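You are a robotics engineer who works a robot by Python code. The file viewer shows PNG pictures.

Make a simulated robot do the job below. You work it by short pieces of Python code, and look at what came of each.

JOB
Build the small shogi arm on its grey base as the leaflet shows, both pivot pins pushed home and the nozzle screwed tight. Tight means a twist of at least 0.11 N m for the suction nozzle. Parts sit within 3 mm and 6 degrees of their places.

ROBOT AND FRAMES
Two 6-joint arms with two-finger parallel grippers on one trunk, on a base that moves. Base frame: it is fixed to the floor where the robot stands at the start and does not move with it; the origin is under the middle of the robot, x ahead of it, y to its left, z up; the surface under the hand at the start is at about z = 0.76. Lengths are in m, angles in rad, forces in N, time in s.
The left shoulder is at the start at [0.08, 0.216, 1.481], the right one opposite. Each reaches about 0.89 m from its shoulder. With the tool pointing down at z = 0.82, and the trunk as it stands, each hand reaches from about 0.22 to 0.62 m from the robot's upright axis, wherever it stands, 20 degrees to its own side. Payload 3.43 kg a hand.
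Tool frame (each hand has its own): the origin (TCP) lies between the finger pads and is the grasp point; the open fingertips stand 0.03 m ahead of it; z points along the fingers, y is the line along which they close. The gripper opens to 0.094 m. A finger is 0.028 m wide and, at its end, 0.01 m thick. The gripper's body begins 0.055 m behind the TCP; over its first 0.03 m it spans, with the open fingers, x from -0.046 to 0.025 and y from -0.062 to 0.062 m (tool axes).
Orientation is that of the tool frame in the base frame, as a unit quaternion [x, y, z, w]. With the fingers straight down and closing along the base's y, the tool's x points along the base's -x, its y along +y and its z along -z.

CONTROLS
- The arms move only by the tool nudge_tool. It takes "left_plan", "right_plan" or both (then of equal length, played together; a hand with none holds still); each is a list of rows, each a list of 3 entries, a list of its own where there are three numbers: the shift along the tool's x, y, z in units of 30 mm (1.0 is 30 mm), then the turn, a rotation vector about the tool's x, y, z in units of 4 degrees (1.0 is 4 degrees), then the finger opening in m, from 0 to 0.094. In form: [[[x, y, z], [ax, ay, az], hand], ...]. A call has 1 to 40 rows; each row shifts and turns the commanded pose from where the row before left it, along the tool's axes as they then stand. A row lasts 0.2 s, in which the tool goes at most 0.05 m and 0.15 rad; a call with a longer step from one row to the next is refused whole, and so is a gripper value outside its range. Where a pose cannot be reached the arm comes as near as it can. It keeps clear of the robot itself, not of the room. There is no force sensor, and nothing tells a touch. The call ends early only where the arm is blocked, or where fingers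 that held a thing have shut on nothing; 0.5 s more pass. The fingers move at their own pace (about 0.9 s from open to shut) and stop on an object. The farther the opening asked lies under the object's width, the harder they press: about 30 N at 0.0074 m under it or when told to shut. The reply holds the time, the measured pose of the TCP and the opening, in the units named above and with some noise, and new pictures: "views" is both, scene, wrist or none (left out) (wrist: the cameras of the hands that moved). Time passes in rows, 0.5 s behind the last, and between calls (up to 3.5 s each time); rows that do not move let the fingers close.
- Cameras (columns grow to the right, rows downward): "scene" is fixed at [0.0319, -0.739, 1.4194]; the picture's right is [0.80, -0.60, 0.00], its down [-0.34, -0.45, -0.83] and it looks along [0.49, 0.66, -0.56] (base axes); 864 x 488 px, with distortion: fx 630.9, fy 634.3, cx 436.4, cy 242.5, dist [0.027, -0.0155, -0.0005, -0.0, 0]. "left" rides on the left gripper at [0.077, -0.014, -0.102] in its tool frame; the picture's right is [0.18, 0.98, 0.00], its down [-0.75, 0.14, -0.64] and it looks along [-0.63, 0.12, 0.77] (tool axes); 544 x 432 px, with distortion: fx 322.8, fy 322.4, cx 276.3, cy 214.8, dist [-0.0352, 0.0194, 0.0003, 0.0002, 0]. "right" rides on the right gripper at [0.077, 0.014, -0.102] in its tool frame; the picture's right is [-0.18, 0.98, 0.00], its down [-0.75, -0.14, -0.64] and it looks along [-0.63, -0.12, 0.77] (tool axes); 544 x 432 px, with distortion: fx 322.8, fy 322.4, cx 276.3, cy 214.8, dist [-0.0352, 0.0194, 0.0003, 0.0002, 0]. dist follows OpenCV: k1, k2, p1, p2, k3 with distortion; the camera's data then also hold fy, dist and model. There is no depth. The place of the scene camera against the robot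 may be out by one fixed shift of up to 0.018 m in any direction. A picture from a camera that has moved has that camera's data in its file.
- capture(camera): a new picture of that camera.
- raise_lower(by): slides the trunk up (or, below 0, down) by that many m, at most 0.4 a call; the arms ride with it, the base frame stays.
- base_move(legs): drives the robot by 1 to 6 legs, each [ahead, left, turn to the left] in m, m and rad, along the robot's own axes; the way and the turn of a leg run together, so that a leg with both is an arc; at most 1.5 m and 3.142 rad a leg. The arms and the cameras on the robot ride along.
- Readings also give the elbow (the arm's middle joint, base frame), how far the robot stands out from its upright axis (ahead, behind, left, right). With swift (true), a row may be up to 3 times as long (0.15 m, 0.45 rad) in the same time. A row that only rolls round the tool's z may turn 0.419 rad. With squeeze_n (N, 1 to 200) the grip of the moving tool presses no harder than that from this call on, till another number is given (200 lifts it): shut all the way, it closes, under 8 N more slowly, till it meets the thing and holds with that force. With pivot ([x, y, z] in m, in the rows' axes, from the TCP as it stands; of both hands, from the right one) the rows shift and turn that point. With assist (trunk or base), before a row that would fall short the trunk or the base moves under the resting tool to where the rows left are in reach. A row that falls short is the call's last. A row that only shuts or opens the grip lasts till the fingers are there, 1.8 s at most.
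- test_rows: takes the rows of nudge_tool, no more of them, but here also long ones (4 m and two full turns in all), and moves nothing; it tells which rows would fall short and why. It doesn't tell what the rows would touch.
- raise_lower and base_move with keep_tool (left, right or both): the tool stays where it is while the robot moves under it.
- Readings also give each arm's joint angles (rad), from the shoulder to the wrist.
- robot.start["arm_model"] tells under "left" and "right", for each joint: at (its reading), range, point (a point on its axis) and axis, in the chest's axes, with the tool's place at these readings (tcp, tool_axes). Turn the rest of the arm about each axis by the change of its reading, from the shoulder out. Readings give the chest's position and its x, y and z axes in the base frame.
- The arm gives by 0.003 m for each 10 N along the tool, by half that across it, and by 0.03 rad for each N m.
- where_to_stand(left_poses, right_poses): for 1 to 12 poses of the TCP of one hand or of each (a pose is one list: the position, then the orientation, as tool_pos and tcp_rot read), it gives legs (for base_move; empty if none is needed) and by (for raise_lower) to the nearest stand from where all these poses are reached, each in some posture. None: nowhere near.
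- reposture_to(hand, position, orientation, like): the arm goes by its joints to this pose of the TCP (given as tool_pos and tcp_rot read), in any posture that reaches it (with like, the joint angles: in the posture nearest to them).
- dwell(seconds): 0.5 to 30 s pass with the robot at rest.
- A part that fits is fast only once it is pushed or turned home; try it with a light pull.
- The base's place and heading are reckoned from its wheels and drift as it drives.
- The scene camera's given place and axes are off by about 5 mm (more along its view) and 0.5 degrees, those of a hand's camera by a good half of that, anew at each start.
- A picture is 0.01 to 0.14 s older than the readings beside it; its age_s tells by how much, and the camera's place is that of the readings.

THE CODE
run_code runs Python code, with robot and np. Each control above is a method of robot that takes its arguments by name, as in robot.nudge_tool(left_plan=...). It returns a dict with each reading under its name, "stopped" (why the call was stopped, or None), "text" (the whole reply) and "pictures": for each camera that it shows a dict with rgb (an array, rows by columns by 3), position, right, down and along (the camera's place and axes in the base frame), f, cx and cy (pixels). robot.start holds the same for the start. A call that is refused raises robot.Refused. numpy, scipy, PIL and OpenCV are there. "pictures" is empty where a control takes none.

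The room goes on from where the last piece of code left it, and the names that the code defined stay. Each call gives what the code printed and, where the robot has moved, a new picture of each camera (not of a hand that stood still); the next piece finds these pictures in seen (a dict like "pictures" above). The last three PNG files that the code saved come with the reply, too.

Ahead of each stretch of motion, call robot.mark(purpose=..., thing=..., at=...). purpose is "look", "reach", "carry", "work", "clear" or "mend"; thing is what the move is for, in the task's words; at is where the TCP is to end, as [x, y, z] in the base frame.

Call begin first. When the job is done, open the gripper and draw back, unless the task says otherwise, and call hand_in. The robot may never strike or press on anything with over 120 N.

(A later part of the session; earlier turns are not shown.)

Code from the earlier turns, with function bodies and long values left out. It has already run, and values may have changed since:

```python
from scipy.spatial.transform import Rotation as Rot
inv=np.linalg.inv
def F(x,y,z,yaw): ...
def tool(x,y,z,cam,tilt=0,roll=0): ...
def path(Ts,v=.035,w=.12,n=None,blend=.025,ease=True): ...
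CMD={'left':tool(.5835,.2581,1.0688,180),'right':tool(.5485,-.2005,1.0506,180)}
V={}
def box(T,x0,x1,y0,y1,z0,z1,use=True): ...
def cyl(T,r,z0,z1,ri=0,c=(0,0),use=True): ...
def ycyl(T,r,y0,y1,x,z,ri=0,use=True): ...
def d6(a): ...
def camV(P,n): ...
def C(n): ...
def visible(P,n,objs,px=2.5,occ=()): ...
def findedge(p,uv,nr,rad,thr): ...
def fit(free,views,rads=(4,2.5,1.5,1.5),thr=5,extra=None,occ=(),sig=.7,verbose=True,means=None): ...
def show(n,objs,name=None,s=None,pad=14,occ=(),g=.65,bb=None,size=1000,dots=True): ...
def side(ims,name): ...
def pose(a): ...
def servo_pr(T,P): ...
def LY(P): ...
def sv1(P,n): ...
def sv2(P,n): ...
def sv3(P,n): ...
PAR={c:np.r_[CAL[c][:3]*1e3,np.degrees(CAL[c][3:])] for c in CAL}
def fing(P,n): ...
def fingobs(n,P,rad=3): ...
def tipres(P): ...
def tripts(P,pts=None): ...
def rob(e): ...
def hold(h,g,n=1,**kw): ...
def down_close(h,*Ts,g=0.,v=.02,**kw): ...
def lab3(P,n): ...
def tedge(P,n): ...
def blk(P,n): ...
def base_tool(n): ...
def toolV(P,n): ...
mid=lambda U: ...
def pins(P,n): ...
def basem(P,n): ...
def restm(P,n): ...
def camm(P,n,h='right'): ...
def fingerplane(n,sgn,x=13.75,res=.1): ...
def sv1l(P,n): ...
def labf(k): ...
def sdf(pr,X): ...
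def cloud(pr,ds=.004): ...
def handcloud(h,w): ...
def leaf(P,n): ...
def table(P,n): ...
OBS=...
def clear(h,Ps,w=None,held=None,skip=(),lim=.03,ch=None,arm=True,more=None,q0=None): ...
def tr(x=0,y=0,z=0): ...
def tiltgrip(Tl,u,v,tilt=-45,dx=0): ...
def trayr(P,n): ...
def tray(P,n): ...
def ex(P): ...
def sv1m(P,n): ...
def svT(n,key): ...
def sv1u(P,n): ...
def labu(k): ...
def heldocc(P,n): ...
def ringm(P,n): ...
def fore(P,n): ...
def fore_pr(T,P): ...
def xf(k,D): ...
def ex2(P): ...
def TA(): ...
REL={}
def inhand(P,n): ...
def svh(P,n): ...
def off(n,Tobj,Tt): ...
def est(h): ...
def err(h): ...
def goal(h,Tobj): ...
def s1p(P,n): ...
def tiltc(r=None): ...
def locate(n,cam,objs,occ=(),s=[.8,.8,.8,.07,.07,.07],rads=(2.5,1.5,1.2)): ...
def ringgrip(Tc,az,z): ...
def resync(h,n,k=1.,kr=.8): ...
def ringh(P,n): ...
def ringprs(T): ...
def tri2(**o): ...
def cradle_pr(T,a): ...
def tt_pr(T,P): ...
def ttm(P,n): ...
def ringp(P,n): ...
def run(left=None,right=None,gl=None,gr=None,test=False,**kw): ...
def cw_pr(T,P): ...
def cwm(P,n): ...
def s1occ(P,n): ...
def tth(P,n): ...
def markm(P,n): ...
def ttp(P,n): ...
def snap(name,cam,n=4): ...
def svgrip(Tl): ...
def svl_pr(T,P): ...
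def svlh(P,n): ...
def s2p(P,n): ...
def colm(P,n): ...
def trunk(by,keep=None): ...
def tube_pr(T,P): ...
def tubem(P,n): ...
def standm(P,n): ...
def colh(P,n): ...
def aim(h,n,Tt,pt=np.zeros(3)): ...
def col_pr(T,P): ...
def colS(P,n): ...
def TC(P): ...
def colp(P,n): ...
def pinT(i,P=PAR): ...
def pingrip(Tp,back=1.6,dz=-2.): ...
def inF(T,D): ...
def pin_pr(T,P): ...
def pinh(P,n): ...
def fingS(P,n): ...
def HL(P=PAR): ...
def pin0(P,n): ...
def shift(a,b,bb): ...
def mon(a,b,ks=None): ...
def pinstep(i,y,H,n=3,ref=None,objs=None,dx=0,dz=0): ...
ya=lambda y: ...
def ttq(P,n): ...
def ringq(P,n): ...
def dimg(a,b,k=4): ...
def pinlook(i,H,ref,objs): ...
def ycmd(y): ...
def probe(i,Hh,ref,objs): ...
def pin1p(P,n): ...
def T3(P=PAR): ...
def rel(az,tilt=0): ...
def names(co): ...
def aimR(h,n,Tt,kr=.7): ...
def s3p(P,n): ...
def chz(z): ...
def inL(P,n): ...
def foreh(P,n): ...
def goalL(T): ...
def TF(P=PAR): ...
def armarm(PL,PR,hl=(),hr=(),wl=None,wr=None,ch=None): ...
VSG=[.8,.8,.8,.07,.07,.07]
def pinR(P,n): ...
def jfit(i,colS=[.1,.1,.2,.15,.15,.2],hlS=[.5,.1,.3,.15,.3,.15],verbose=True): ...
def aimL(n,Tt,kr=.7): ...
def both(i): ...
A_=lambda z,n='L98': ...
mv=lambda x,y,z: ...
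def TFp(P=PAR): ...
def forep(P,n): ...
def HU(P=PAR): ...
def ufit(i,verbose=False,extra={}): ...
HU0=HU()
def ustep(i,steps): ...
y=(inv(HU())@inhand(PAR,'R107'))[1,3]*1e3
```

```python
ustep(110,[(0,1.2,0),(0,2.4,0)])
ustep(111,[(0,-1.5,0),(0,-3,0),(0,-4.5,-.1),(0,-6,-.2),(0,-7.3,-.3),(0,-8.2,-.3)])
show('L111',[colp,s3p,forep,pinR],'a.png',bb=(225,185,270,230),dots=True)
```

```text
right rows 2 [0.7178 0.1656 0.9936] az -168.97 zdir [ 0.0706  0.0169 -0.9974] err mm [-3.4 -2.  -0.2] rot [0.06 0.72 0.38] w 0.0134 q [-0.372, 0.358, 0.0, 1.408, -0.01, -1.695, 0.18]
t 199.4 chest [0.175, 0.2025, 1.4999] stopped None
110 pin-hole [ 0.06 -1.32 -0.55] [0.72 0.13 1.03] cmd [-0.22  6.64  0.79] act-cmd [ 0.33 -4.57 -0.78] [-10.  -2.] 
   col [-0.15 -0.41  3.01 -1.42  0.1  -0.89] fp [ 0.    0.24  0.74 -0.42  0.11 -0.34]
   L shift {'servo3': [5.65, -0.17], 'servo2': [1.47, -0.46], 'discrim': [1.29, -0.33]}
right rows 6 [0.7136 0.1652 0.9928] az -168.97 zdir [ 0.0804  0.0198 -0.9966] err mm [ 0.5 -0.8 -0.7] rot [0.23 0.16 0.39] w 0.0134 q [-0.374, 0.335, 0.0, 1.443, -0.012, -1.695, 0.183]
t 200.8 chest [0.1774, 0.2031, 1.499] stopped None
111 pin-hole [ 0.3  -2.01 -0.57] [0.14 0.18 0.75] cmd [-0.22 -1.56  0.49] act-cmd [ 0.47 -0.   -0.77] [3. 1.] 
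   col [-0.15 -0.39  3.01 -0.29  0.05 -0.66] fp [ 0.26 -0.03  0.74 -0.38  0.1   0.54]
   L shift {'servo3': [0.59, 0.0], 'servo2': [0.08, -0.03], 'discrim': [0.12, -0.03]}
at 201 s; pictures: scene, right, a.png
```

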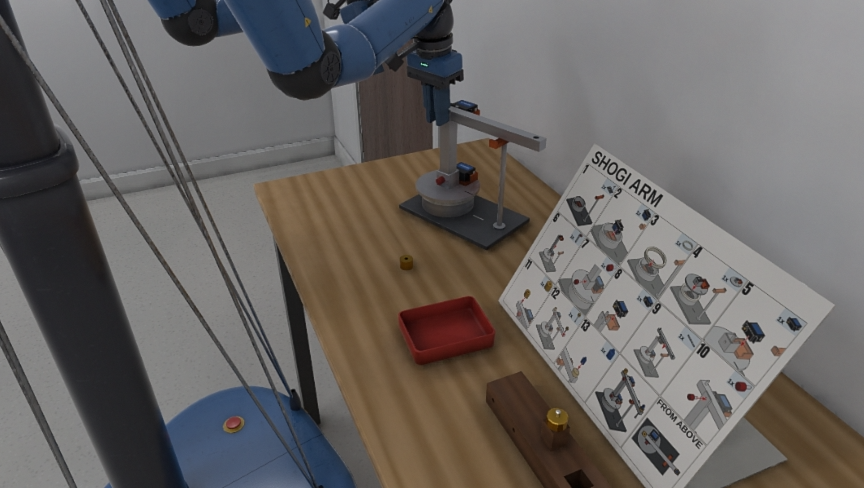

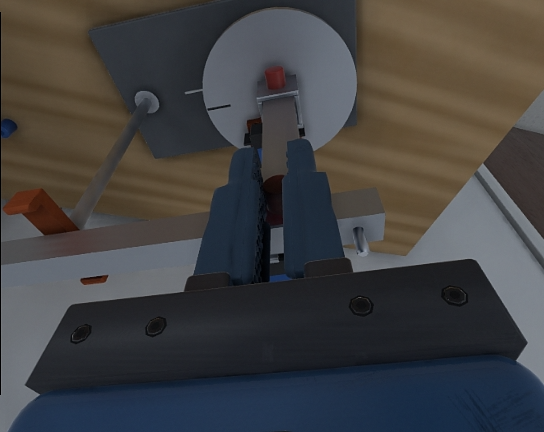

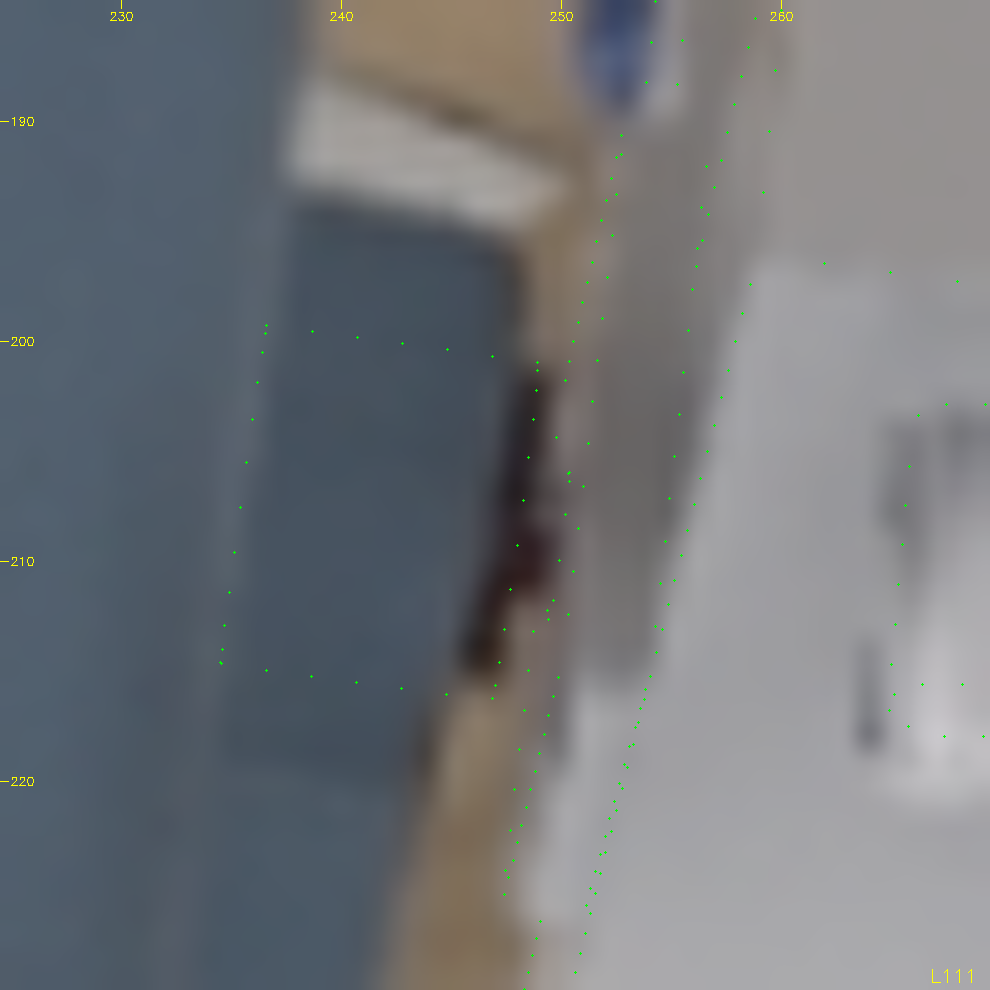

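```python
robot.mark(purpose='work',thing='upper pivot pin',at=goal('right',HU())[:3,3].tolist())
ustep(112,[(0,-4,0),(0,-10,0),(-.1,-17,0),(-.2,-22,0),(-.25,-20,0),(-.25,-18,0),(-.25,-16,0),(-.25,-14,0),(-.25,-12.5,0)])
show('L112',[colp,s3p,forep,pinR],'a.png',bb=(225,185,270,230),dots=True)
```

```text
right rows 9 [0.702  0.1632 0.9938] az -168.97 zdir [ 0.0804  0.0198 -0.9966] err mm [ 1.2 -0.7  0.2] rot [0.23 0.16 0.39] w 0.0134 q [-0.379, 0.302, 0.0, 1.494, -0.012, -1.712, 0.188]
t 203.0 chest [0.1775, 0.2032, 1.499] stopped None
112 pin-hole [  0.22 -16.57  -0.9 ] [0.96 0.16 1.  ] cmd [ -0.47 -14.06   0.49] act-cmd [ 0.46  0.19 -0.63] [4. 1.] 
   col [-0.16 -0.38  3.01 -1.15  0.08 -0.91] fp [-0.01  0.08  0.74 -0.42  0.09 -0.23]
   L shift {'servo3': [3.46, 0.2], 'servo2': [0.21, -0.0], 'discrim': [0.15, 0.03]}
at 203 s; pictures: scene, right, a.png
```

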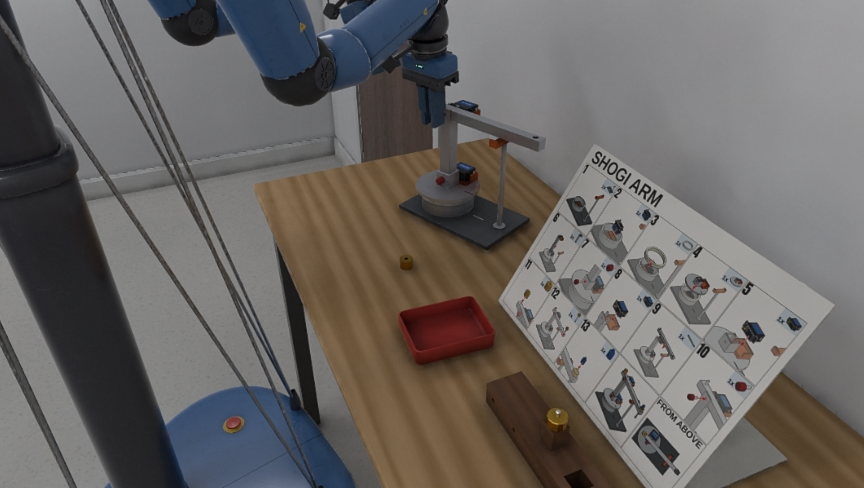

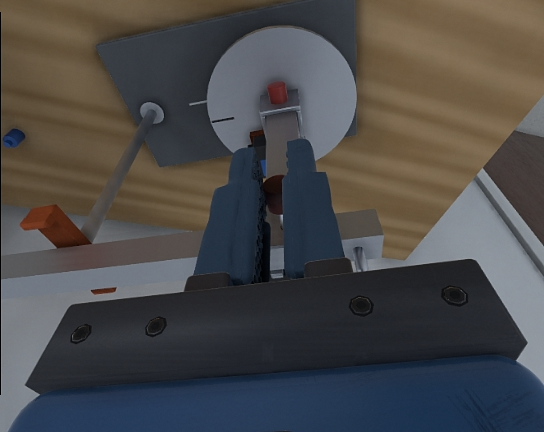

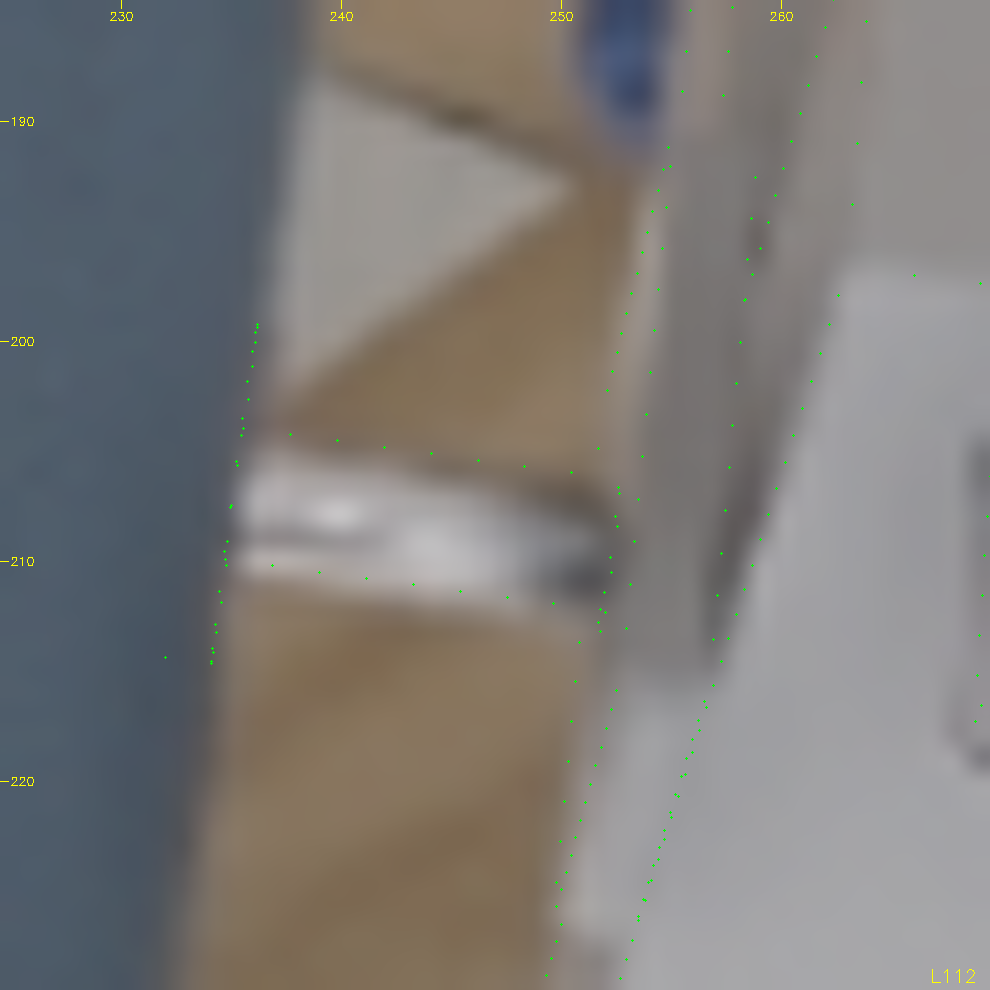

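```python
ustep(113,[(0,1.3,.4),(0,2.8,.4),(0,4.5,.4)])
y=(inv(HU())@inhand(PAR,'R113'))[1,3]*1e3
assert y>-14
ustep(114,[(0,v,0) for v in (2,4.5,7,9.5,11.5,13,14.5,16,16)])
show('L114',[colp,s3p,forep,pinR],'a.png',bb=(225,185,270,230),dots=True)
```

```text
right rows 3 [0.7053 0.1654 0.993 ] az -168.97 zdir [ 0.0804  0.0198 -0.9966] err mm [ 0.1  0.7 -0.9] rot [0.23 0.16 0.39] w 0.0134 q [-0.379, 0.314, 0.0, 1.477, -0.012, -1.709, 0.188]
t 203.9 chest [0.1774, 0.203, 1.4989] stopped None
113 pin-hole [ -0.21 -12.76  -0.68] [0.9  0.22 1.01] cmd [-0.47 -9.56  0.89] act-cmd [-0.09 -0.33 -0.86] [4. 0.] 
   col [-0.18 -0.36  3.   -1.2   0.02 -0.92] fp [ 0.06  0.14  0.72 -0.43  0.09 -0.32]
   L shift {'servo3': [3.82, 0.02], 'servo2': [0.27, -0.08], 'discrim': [0.16, 0.02]}
right rows 9 [0.7169 0.1668 0.9945] az -168.97 zdir [ 0.0746  0.0172 -0.9971] err mm [-4.  -1.   0.6] rot [0.08 0.49 0.38] w 0.0134 q [-0.372, 0.36, 0.0, 1.407, -0.01, -1.693, 0.18]
t 205.9 chest [0.1737, 0.2029, 1.4979] stopped None
114 pin-hole [ 0.08 -1.37 -0.54] [0.76 0.23 1.08] cmd [-0.47  6.44  0.89] act-cmd [ 0.35 -4.46 -0.87] [-15.  -2.] 
   col [-0.2  -0.35  3.02 -1.38  0.02 -0.9 ] fp [-0.05  0.17  0.74 -0.45  0.09 -0.4 ]
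   L shift {'servo3': [6.0, -0.49], 'servo2': [1.66, -0.59], 'discrim': [1.58, -0.38]}
at 206 s; pictures: scene, right, a.png
```

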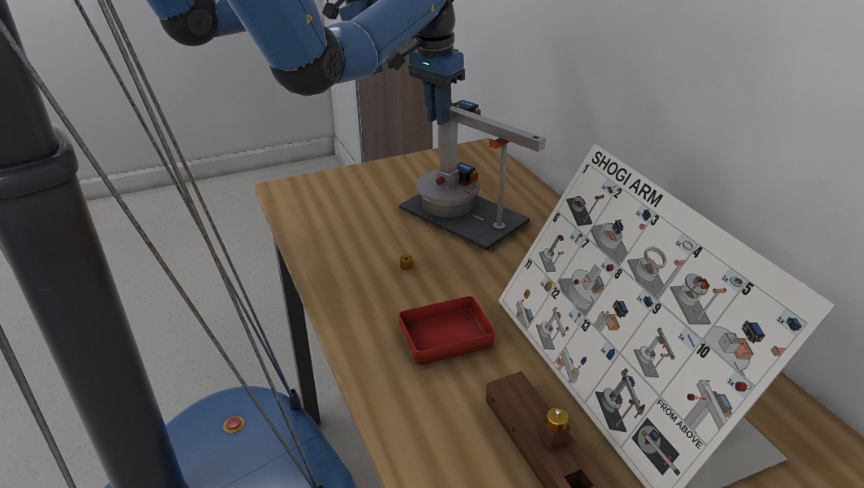

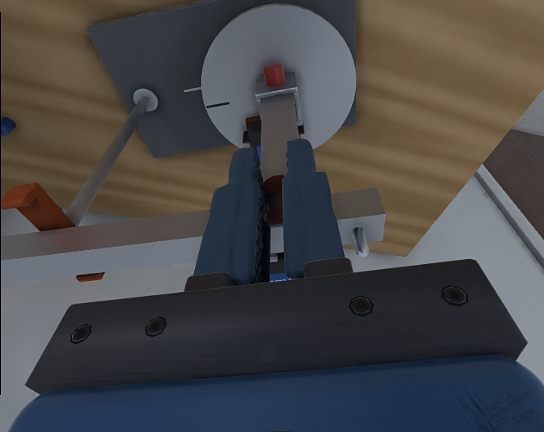

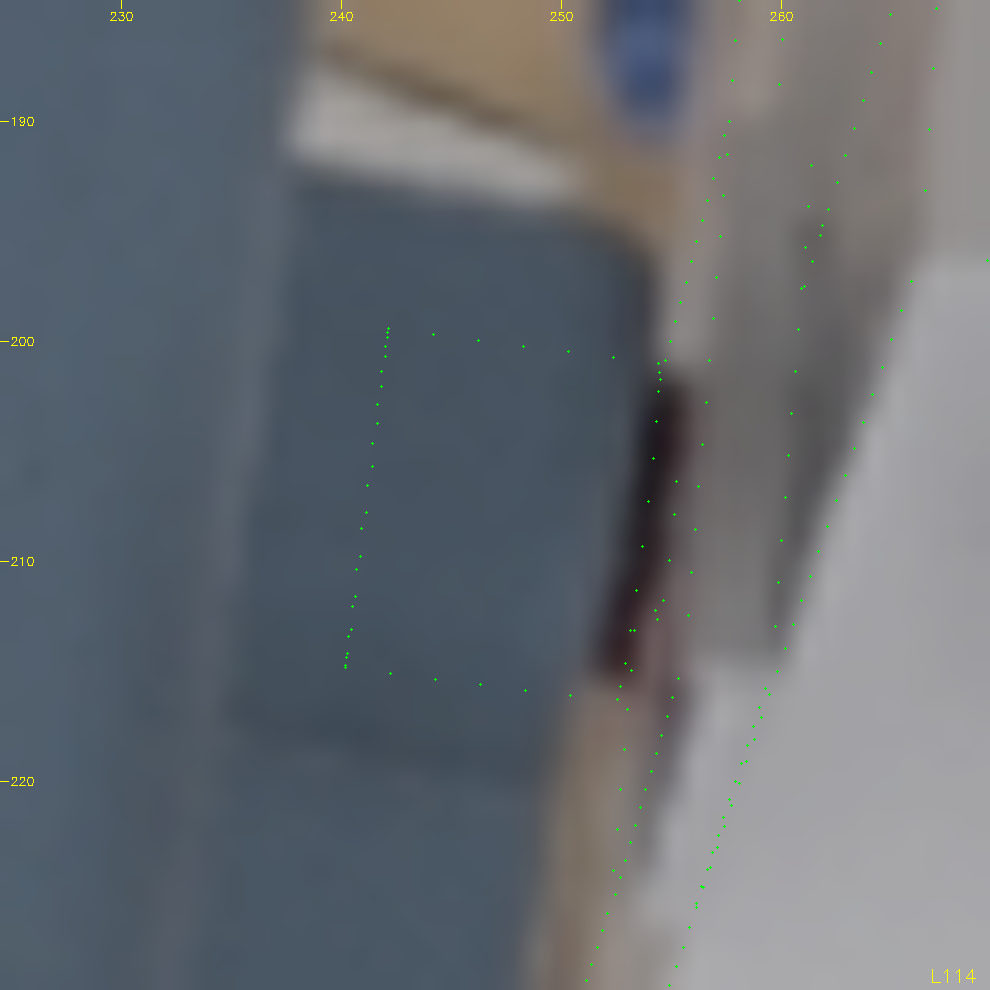

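```python
Cc=CMD['right'].copy();mv=lambda x,y,z:tr(*(HU0[:3,:3]@np.array([x,y,z],float)))@Cc
robot.mark(purpose='clear',thing='upper pivot pin',at=mv(0,-28,14)[:3,3].tolist())
Ps=[mv(0,-1.5,0),mv(0,-3,0),mv(0,-4,0),mv(0,-4,0)]+path([mv(0,-4,0),mv(0,-28,14)],n=4)+[mv(0,-28,14)]
r=run(right=Ps,gr=[0,0,0]+[.042]*6)
both(115)
PAR['p2']=np.array([0,-1.4,-.3,0,0,0.])
def pin2p(P,n): return pin_pr(HU(P)@d6(P['p2']),P)[:1]
OBS['p2']=pin2p
print({k:np.round(shift('L103','L115',b)[0],2).tolist() for k,b in {'servo3':(280,190,309,238),'servo2':(285,85,328,138)}.items()})
sh=shift('L103','L115',(280,190,309,238))[0][0]-shift('L103','L115',(285,85,328,138))[0][0]
PAR['colp'][3]=-.13-sh*.33
fit({'vL115':VSG,'vR115':VSG,'colp':[.05,.05,.05,.4,.3,.2],'fp':[.3,.15,.05,.1,.05,.3],'p2':[.3,1,.2,.01,.01,.01]},{'R115':[basem,ttp,restm,colp,forep,pin2p],'L115':[basem,ttp,s2p,colp,s3p,forep,restm,pin2p]},occ=[fing,s3p,pin1p],rads=(3,2,1.5,1.2))
off(0,TFp()@tr(200,0,0),TA())
show('L115',[colp,s3p,forep,pin2p],'a.png',bb=(225,185,270,230),dots=True)
show('R115',[basem,ttp,restm,colp,forep,pin2p,pin1p],'b.png',bb=(200,60,400,260),dots=True)
```

```text
right rows 9 [0.6939 0.1629 1.0086] az -168.97 zdir [ 0.0786  0.0176 -0.9968] err mm [0.4 0.4 0.6] rot [0.11 0.26 0.38] w 0.0427 q [-0.384, 0.288, 0.0, 1.559, -0.012, -1.768, 0.19]
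t 208.1 chest [0.1758, 0.2035, 1.4987] stopped None
{'servo3': [2.99, -0.15], 'servo2': [0.53, -0.21]}
{'R115': (1282, 0.16), 'L115': (1101, 0.2)}
  vL115 [ 0.05 -0.13  0.05 -0.01  0.06  0.  ] +- [0.27 0.28 0.19 0.04 0.04 0.04]
  vR115 [-0.36 -0.17  0.72 -0.01  0.08  0.02] +- [0.16 0.2  0.09 0.04 0.03 0.03]
  colp [-0.21 -0.32  3.03 -0.82 -0.01 -0.79] +- [0.05 0.05 0.05 0.05 0.05 0.12]
  fp [-0.01  0.18  0.74 -0.37  0.12 -0.08] +- [0.25 0.08 0.05 0.09 0.04 0.13]
  p2 [-0.26 -1.46 -0.38  0.   -0.   -0.  ] +- [0.11 0.14 0.15 0.01 0.01 0.01]
offset in target frame mm [199.83  -0.31 191.49] deg [-1.19  0.12 -0.59]
at 208 s; pictures: scene, right, a.png, b.png
```

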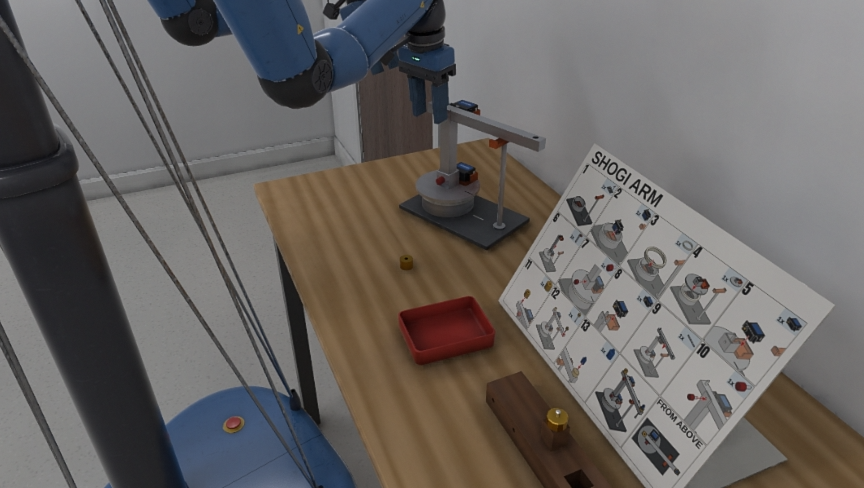

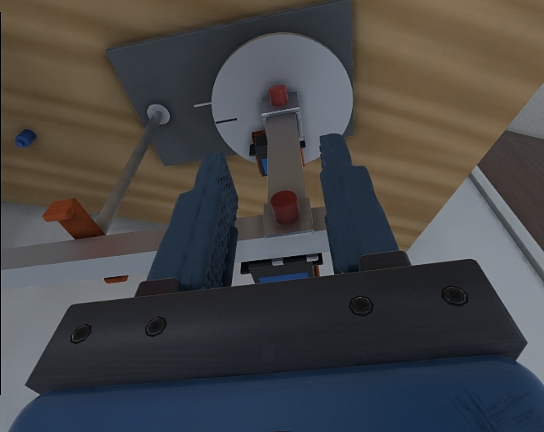

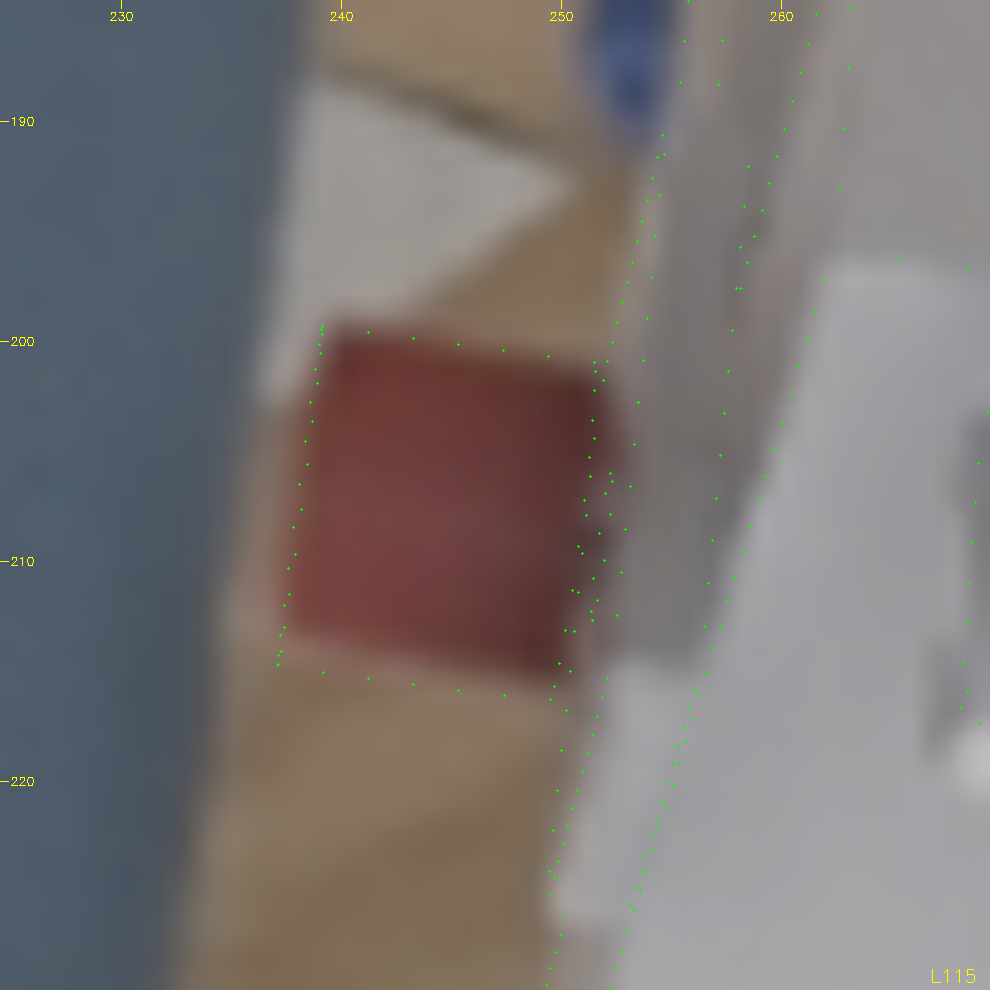

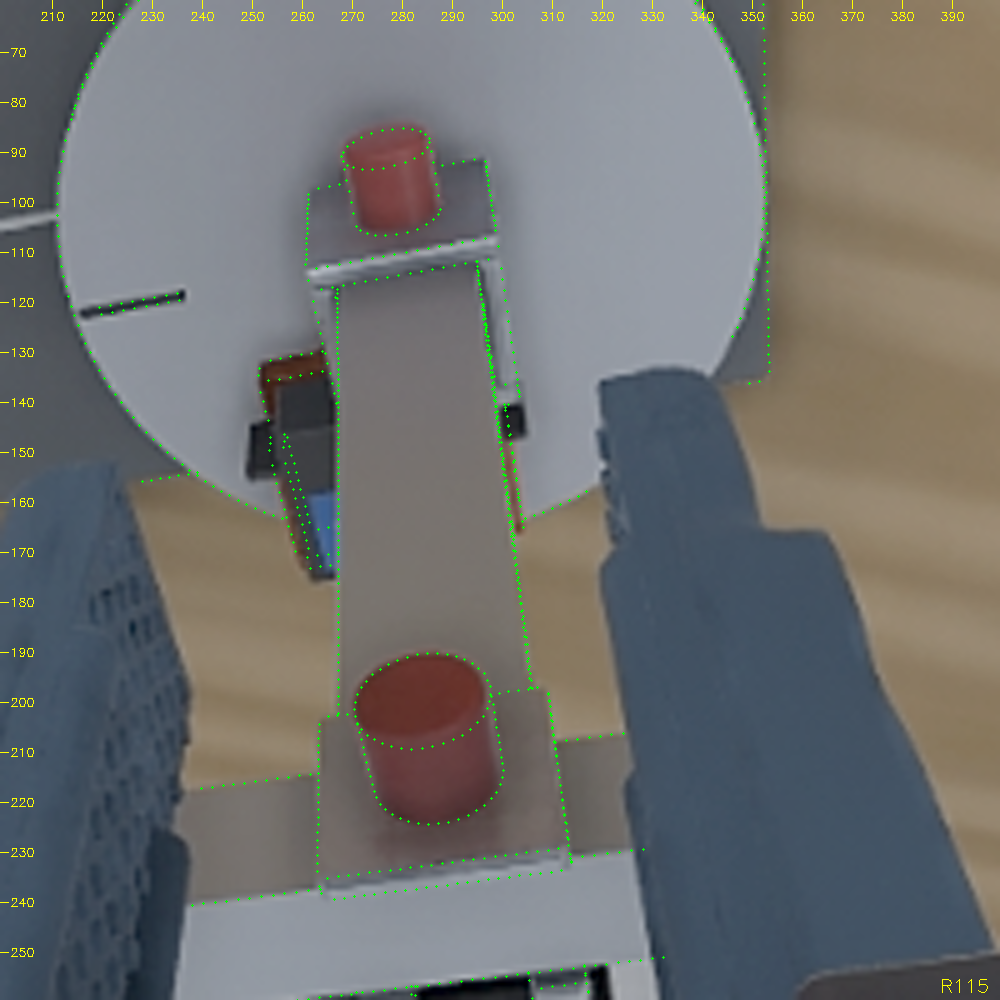

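```python
PAR['pg']=np.array([-35.3,0,2.9,13.])
def fore_pr(T,P):
    x0,x1,hw,h,px,ph,tx,pr,tr_=P['fad'];gx,gy,gr_,gh=P['pg']
    return [box(T,x0,x1,-hw,hw,0,h),cyl(T,gr_,h,h+gh,c=(gx,gy)),ycyl(T,pr,-hw-.03,-hw-.02,0,h/2,use=lambda U:U[:,2]==0),cyl(T,tr_,h,h+.03,c=(tx,0),use=lambda U:U[:,2]==1)]
ims=[show('R101',[foreh],bb=(430,205,485,255),size=480,dots=True),show('L115',[forep],bb=(250,190,295,230),size=480,dots=True)]
side(ims,'a.png')
print(tri2(R97=(87,103),R88=(290,239),R115=(26,138)))
ims=[show(n,[],bb=(u-16,v-16,u+16,v+16),size=330) for n,(u,v) in dict(R97=(87,103),R89=(288,247),R115=(26,138)).items()]
side(ims,'b.png')
Tc=pose(PAR['cw']);GC=tool(Tc[0,3],Tc[1,3],.7603+.037,191.)
pre=tr(0,0,24)@GC
Ps=path([CMD['right'],tool(.635,.125,.98,191,4),tr(6,6,25)@pre,pre],v=.04)
clear('right',Ps,w=.042);print(len(Ps))
robot.mark(purpose='reach',thing='counterweight',at=GC[:3,3].tolist())
r=run(right=Ps+[Ps[-1]],gr=.042)
snap('R116','right');fit({'vR116':VSG,'cw':[.5,.5,.2,.001]},{'R116':[cwm,basem,ringp,ttp]},occ=[fing],rads=(5,3,1.5,1.2))
show('R116',[cwm,basem,ringp,ttp],'c.png',bb=(150,30,544,280),dots=True)
```

```text
[ 0.8052 -0.1269  0.7657]
clear: {'fing-cw': (np.float64(16.2), 8), 'fing-p2': (np.float64(23.8), 0)}
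  ik err 0.0000 qmin [-0.38 -0.08  1.42 -0.02 -1.76  0.02] qmax [-0.21  0.25  1.71  0.   -1.34  0.19] last [-0.21 -0.08  1.42  0.   -1.34  0.02]
9
right rows 10 [0.5589 0.0535 0.8218] az -168.86 zdir [-0.0002  0.002  -1.    ] err mm [-0.  -0.3  0.5] rot [0.11 0.01 0.14] w 0.0427 q [-0.209, -0.082, 0.0, 1.424, 0.002, -1.34, 0.019]
t 210.3 chest [0.176, 0.2036, 1.4987] stopped None
{'R116': (113, 0.1)}
  vR116 [ 0.38 -0.46  0.18  0.01  0.    0.  ] +- [0.47 0.44 0.43 0.07 0.07 0.07]
  cw [559.03  54.05 760.07   0.  ] +- [0.43 0.43 0.2  0.  ]
at 210 s; pictures: scene, right, a.png, b.png, c.png
```

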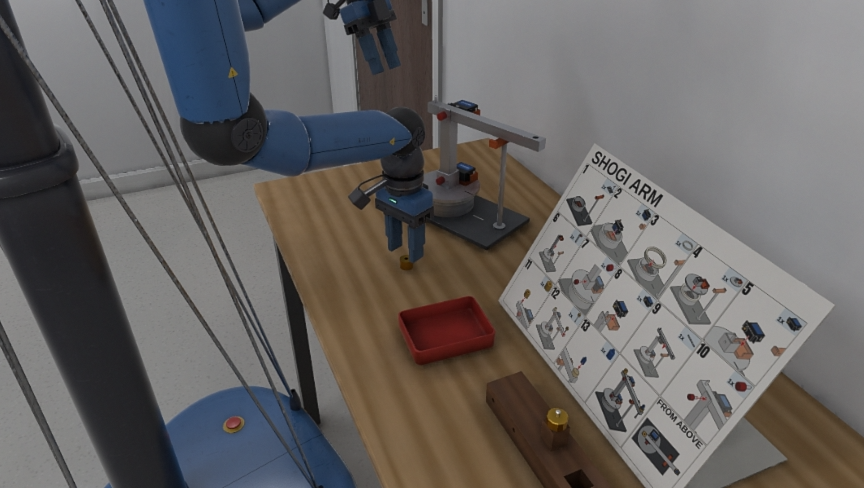

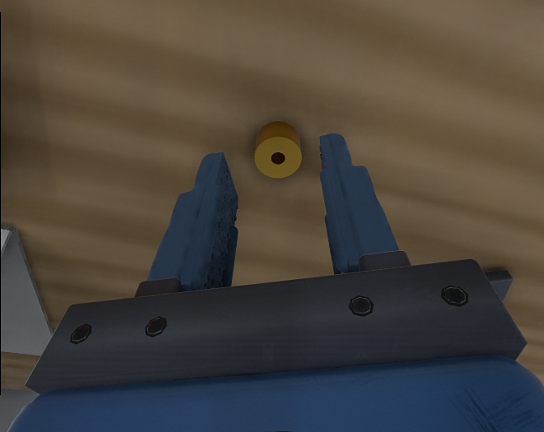

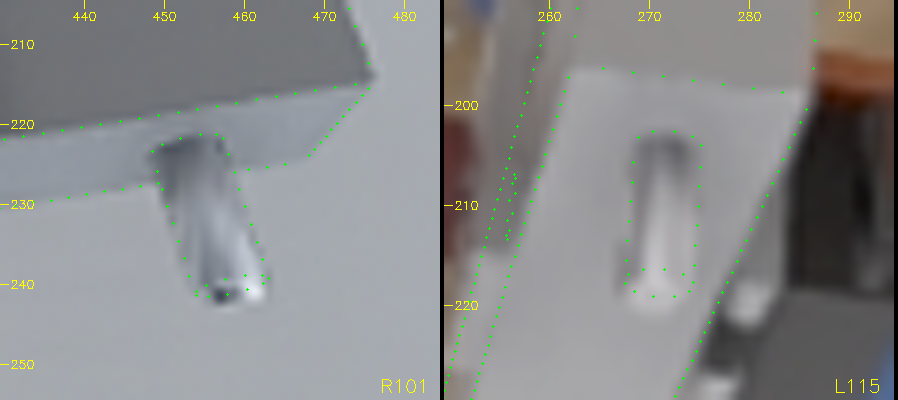

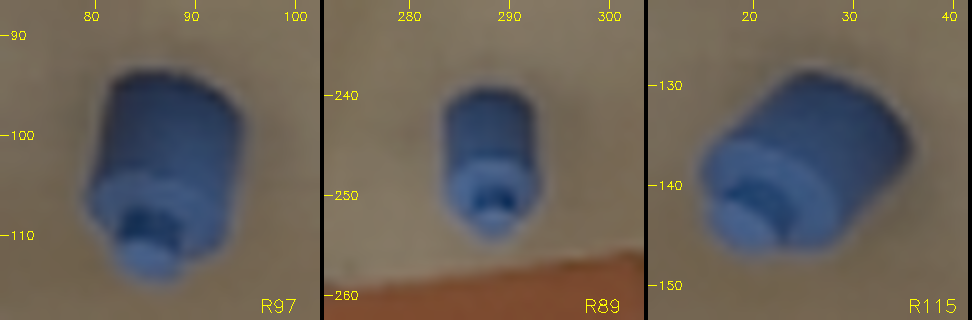

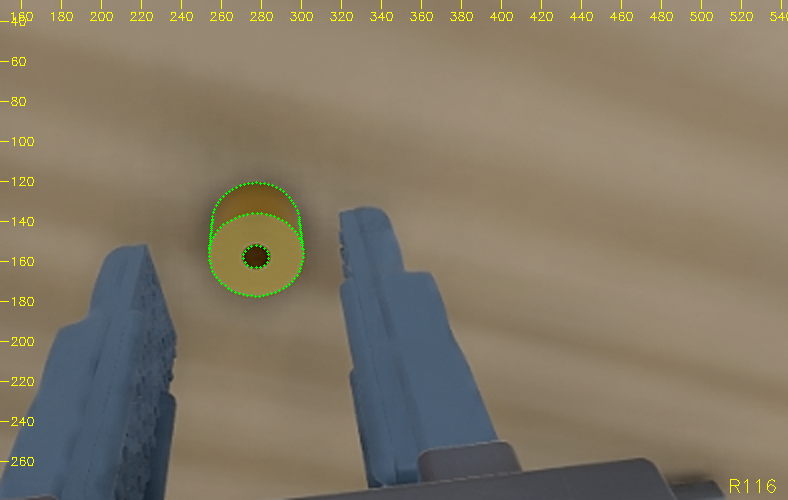

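```python
PAR['pg']=np.array([-35.2,0,2.95,14.])
resync('right','R116',1,.3);Tc=pose(PAR['cw']);GC=tool(Tc[0,3],Tc[1,3],.7603+.0365,191.)
r=down_close('right',GC)
snap('R117','right');fit({'vR117':VSG,'cw':[1,1,.1,.001]},{'R117':[cwm,basem]},occ=[fing],rads=(3,1.5,1.2))
REL['right']=inv(toolV(PAR,'R117'))@F(*(PAR['cw'][:3]*1e-3),-79.);PAR['h']=np.zeros(6);print((REL['right'][:3,3]*1e3).round(2))
def cwh(P,n): return cw_pr(inhand(P,V[n].get('via',n)),P)
def TP(P=PAR): return TFp(P)@tr(P['pg'][0],0,P['fad'][3])
OBS.pop('cw')
Tq=F(*TP()[:3,3],-79.)
pre=goal('right',Tq@tr(0,0,19))
Ps=path([CMD['right'],tr(6,6,60)@CMD['right'],tool(.625,.125,.995,191),tr(-42,-22,14)@pre,tr(0,0,12)@pre,pre],v=.04,blend=.018)
clear('right',Ps,held=cw_pr(REL['right'],PAR));print(len(Ps))
d=armarm([CMD['left']]*len(Ps),Ps);run(right=Ps,test=True)
```

```text
right rows 6 [0.5587 0.055  0.7971] az -168.86 zdir [-0.0002  0.002  -1.    ] err mm [-0.3  0.9  0.3] rot [0.11 0.01 0.14] w 0.0228 q [-0.215, -0.049, 0.0, 1.307, 0.002, -1.258, 0.024]
t 212.5 chest [0.1761, 0.2036, 1.4987] stopped None
{'R117': (76, 0.11)}
  vR117 [ 0.09 -0.23  0.28  0.   -0.    0.  ] +- [0.63 0.63 0.4  0.07 0.07 0.07]
  cw [559.09  54.44 760.08   0.  ] +- [0.65 0.63 0.1  0.  ]
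[-0.31 -0.04 36.42]
clear: {'held-fore': (np.float64(5.0), 11), 'fing-fore': (np.float64(11.4), 11), 'held-table': (np.float64(12.8), 0), 'fing-table': (np.float64(19.2), 0), 'held-col': (np.float64(20.4), 11), 'fing-col': (np.float64(25.3), 11), 'held-s3': (np.float64(26.2), 11), 'fing-s3': (np.float64(28.9), 11)}
  ik err 0.0000 qmin [-0.42 -0.08  1.27  0.   -1.92  0.03] qmax [-0.21  0.53  1.73  0.   -1.3   0.23] last [-0.42  0.53  1.27  0.   -1.8   0.23]
12
hand-hand 58.1 @11, arm 103.5 @11
every row is in reach
at 213 s; pictures: scene, right
```

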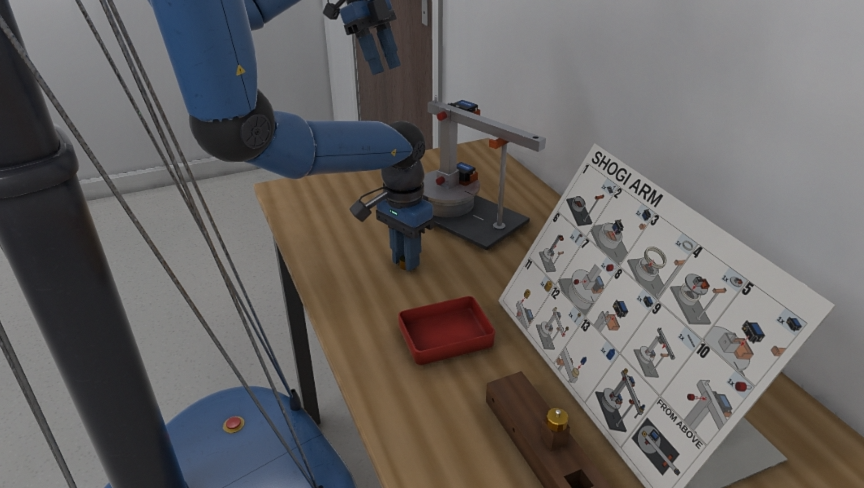

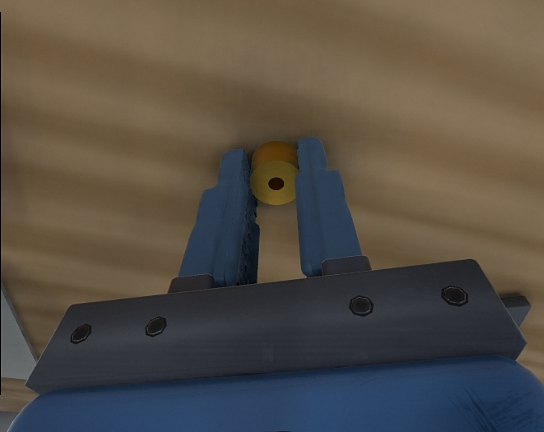

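```python
robot.mark(purpose='carry',thing='counterweight',at=goal('right',Tq)[:3,3].tolist())
r=run(right=Ps+[Ps[-1]])
def fingR(P,n): return fing(P,V[n].get('via',n))
def cfit(i,verbose=False,hs=[.5,.5,.3,1,.05,.001]):
    L_,R_='L%d'%i,'R%d'%i
    fit({'v'+L_:VSG,'v'+R_:VSG,'colp':[.03,.03,.03,.4,.3,.2],'fp':[.2,.15,.03,.1,.05,.3],'h':hs},{R_:[basem,ttp,restm,colp,forep,cwh,s3p],L_:[basem,ttp,s2p,colp,s3p,forep,restm,cwh]},occ=[fing,fingR,pin2p,pin1p],rads=(3,2,1.5,1.2),verbose=verbose)
    D=inv(TP())@inhand(PAR,R_)
    print(i,'cw-peg',(D[:3,3]*1e3).round(2),Rot.from_matrix(D[:3,:3]).as_rotvec(degrees=True).round(2),'act-cmd',((toolV(PAR,R_)-CMD['right'])[:3,3]*1e3).round(2),tiltc(),'\n   col',PAR['colp'].round(2),'fp',PAR['fp'].round(2),'h',PAR['h'].round(2))
both(118);cfit(118)
show('R118',[ttp,colp,forep,cwh,s3p,pin2p],'a.png',bb=(170,100,350,260),dots=True)
show('L118',[ttp,colp,forep,cwh,s3p,pin2p],'b.png',bb=(225,170,315,265),dots=True)
```

```text
right rows 13 [0.742  0.2077 1.036 ] az -168.86 zdir [-0.0002  0.002  -1.    ] err mm [ 0.7  0.6 -0.1] rot [ 0.03 -0.01  0.02] w 0.0228 q [-0.422, 0.534, 0.0, 1.267, 0.002, -1.801, 0.234]
t 215.4 chest [0.1758, 0.2033, 1.4987] stopped None
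118 cw-peg [-0.41  1.   18.82] [ 1.   -0.13  0.71] act-cmd [ 1.2   0.65 -0.18] [ 0. -2.] 
   col [-0.22 -0.31  3.02 -0.82 -0.01 -0.5 ] fp [-0.11  0.18  0.73 -0.26  0.16 -0.35] h [-0.03  0.04 -0.01 -0.03  0.    0.  ]
at 215 s; pictures: scene, right, a.png, b.png
```

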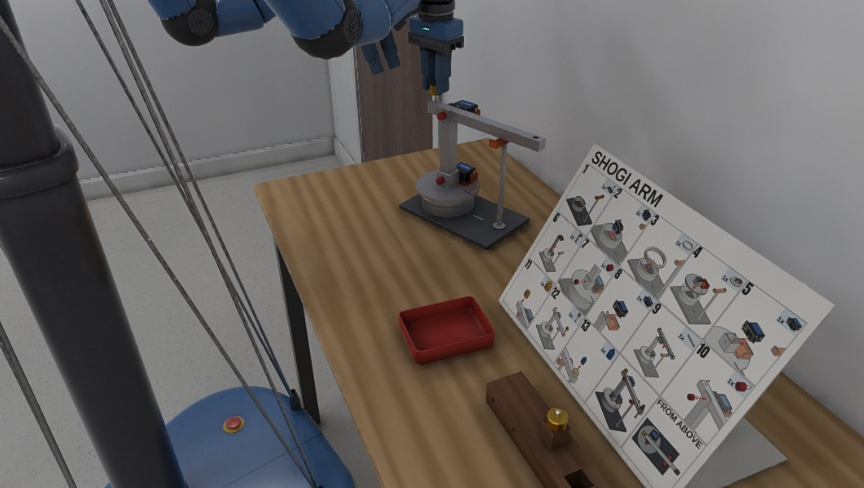

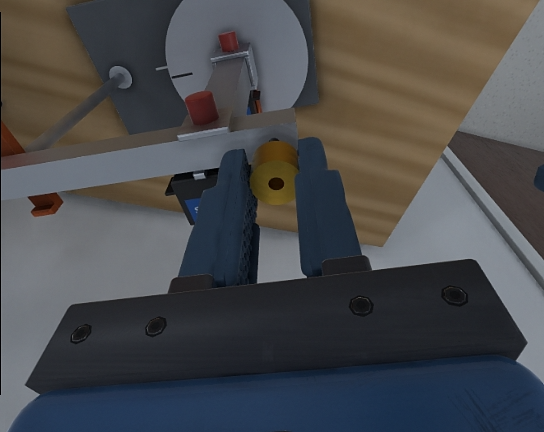

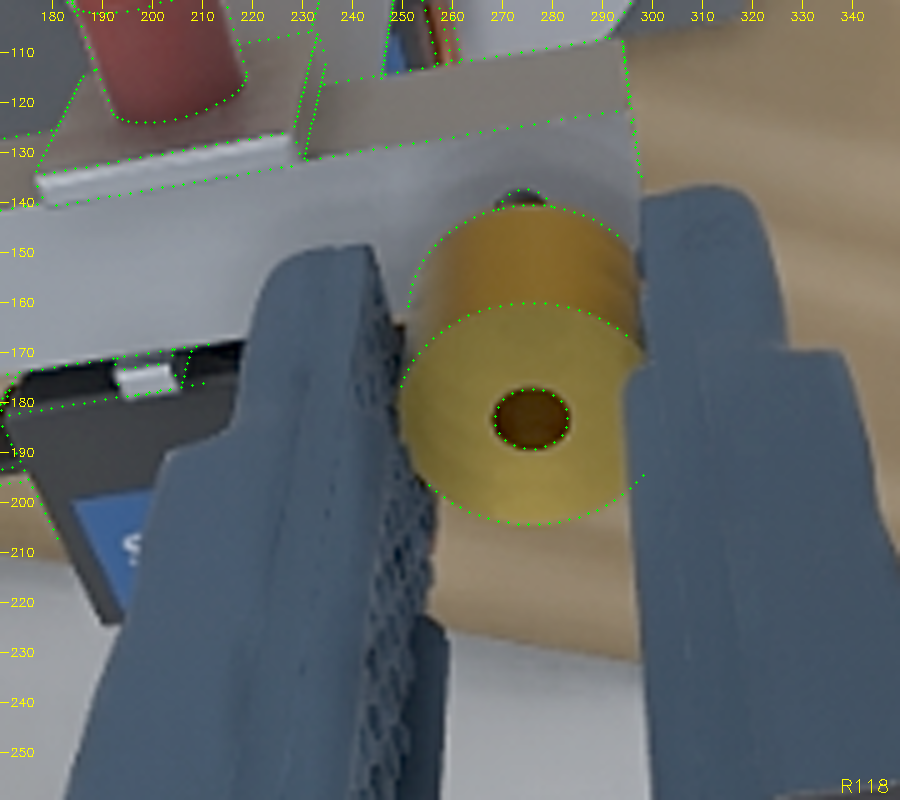

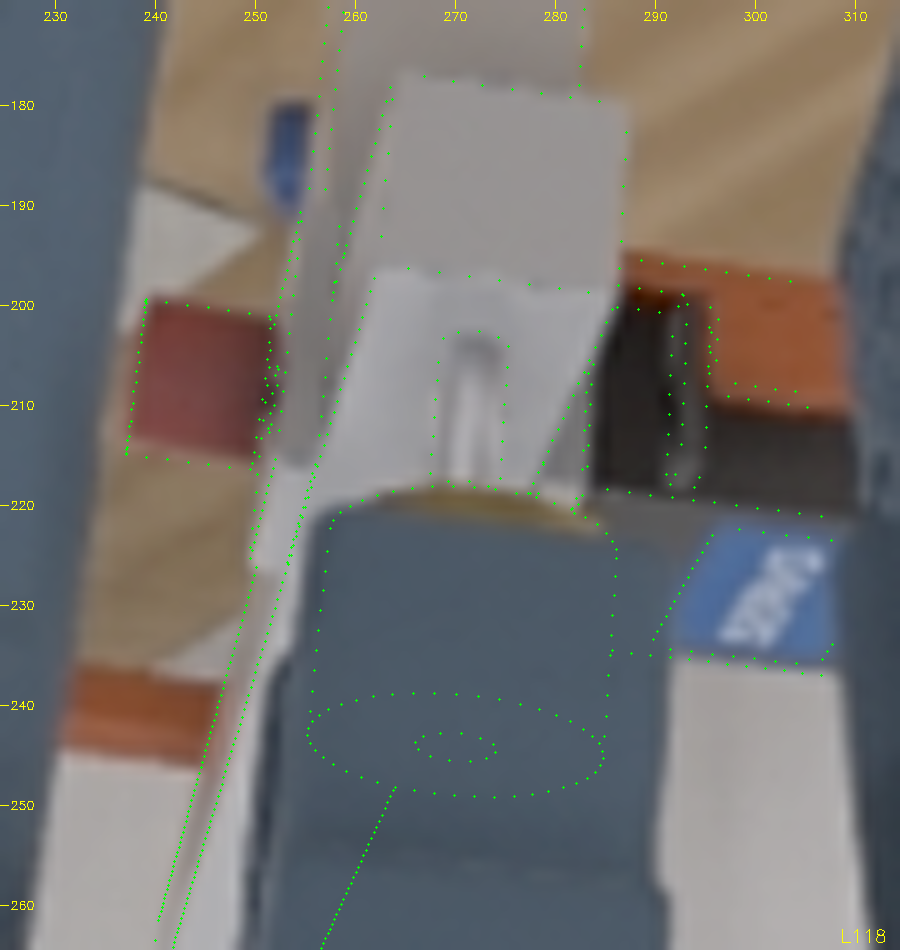

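```python
A_=lambda z:aim('right','R118',TP()@tr(0,0,z))
r=run(right=[A_(16.5),A_(14.5),A_(12.5),A_(10),A_(10)]);both(119);cfit(119);off(0,TP(),TA())
show('R119',[ttp,colp,forep,cwh,s3p,pin2p],'a.png',bb=(170,100,350,260),dots=True)
```

```text
right rows 5 [0.7425 0.2065 1.0269] az -168.86 zdir [-0.0002  0.002  -1.    ] err mm [ 2.2 -0.  -0.4] rot [ 0.03 -0.01  0.02] w 0.0228 q [-0.422, 0.525, 0.0, 1.253, 0.002, -1.778, 0.232]
t 216.6 chest [0.1763, 0.2036, 1.4987] stopped None
119 cw-peg [ 0.26 -0.51  9.69] [ 0.82 -0.18  0.82] act-cmd [ 1.12  0.62 -0.47] [4. 0.] 
   col [-0.22 -0.3   3.02 -0.9  -0.02 -0.45] fp [-0.32  0.24  0.73 -0.22  0.18 -0.49] h [-0.03 -0.05 -0.01 -0.26  0.    0.  ]
offset in target frame mm [-35.65   2.78 210.4 ] deg [-1.12  0.16 -0.66]
at 217 s; pictures: scene, right, a.png
```

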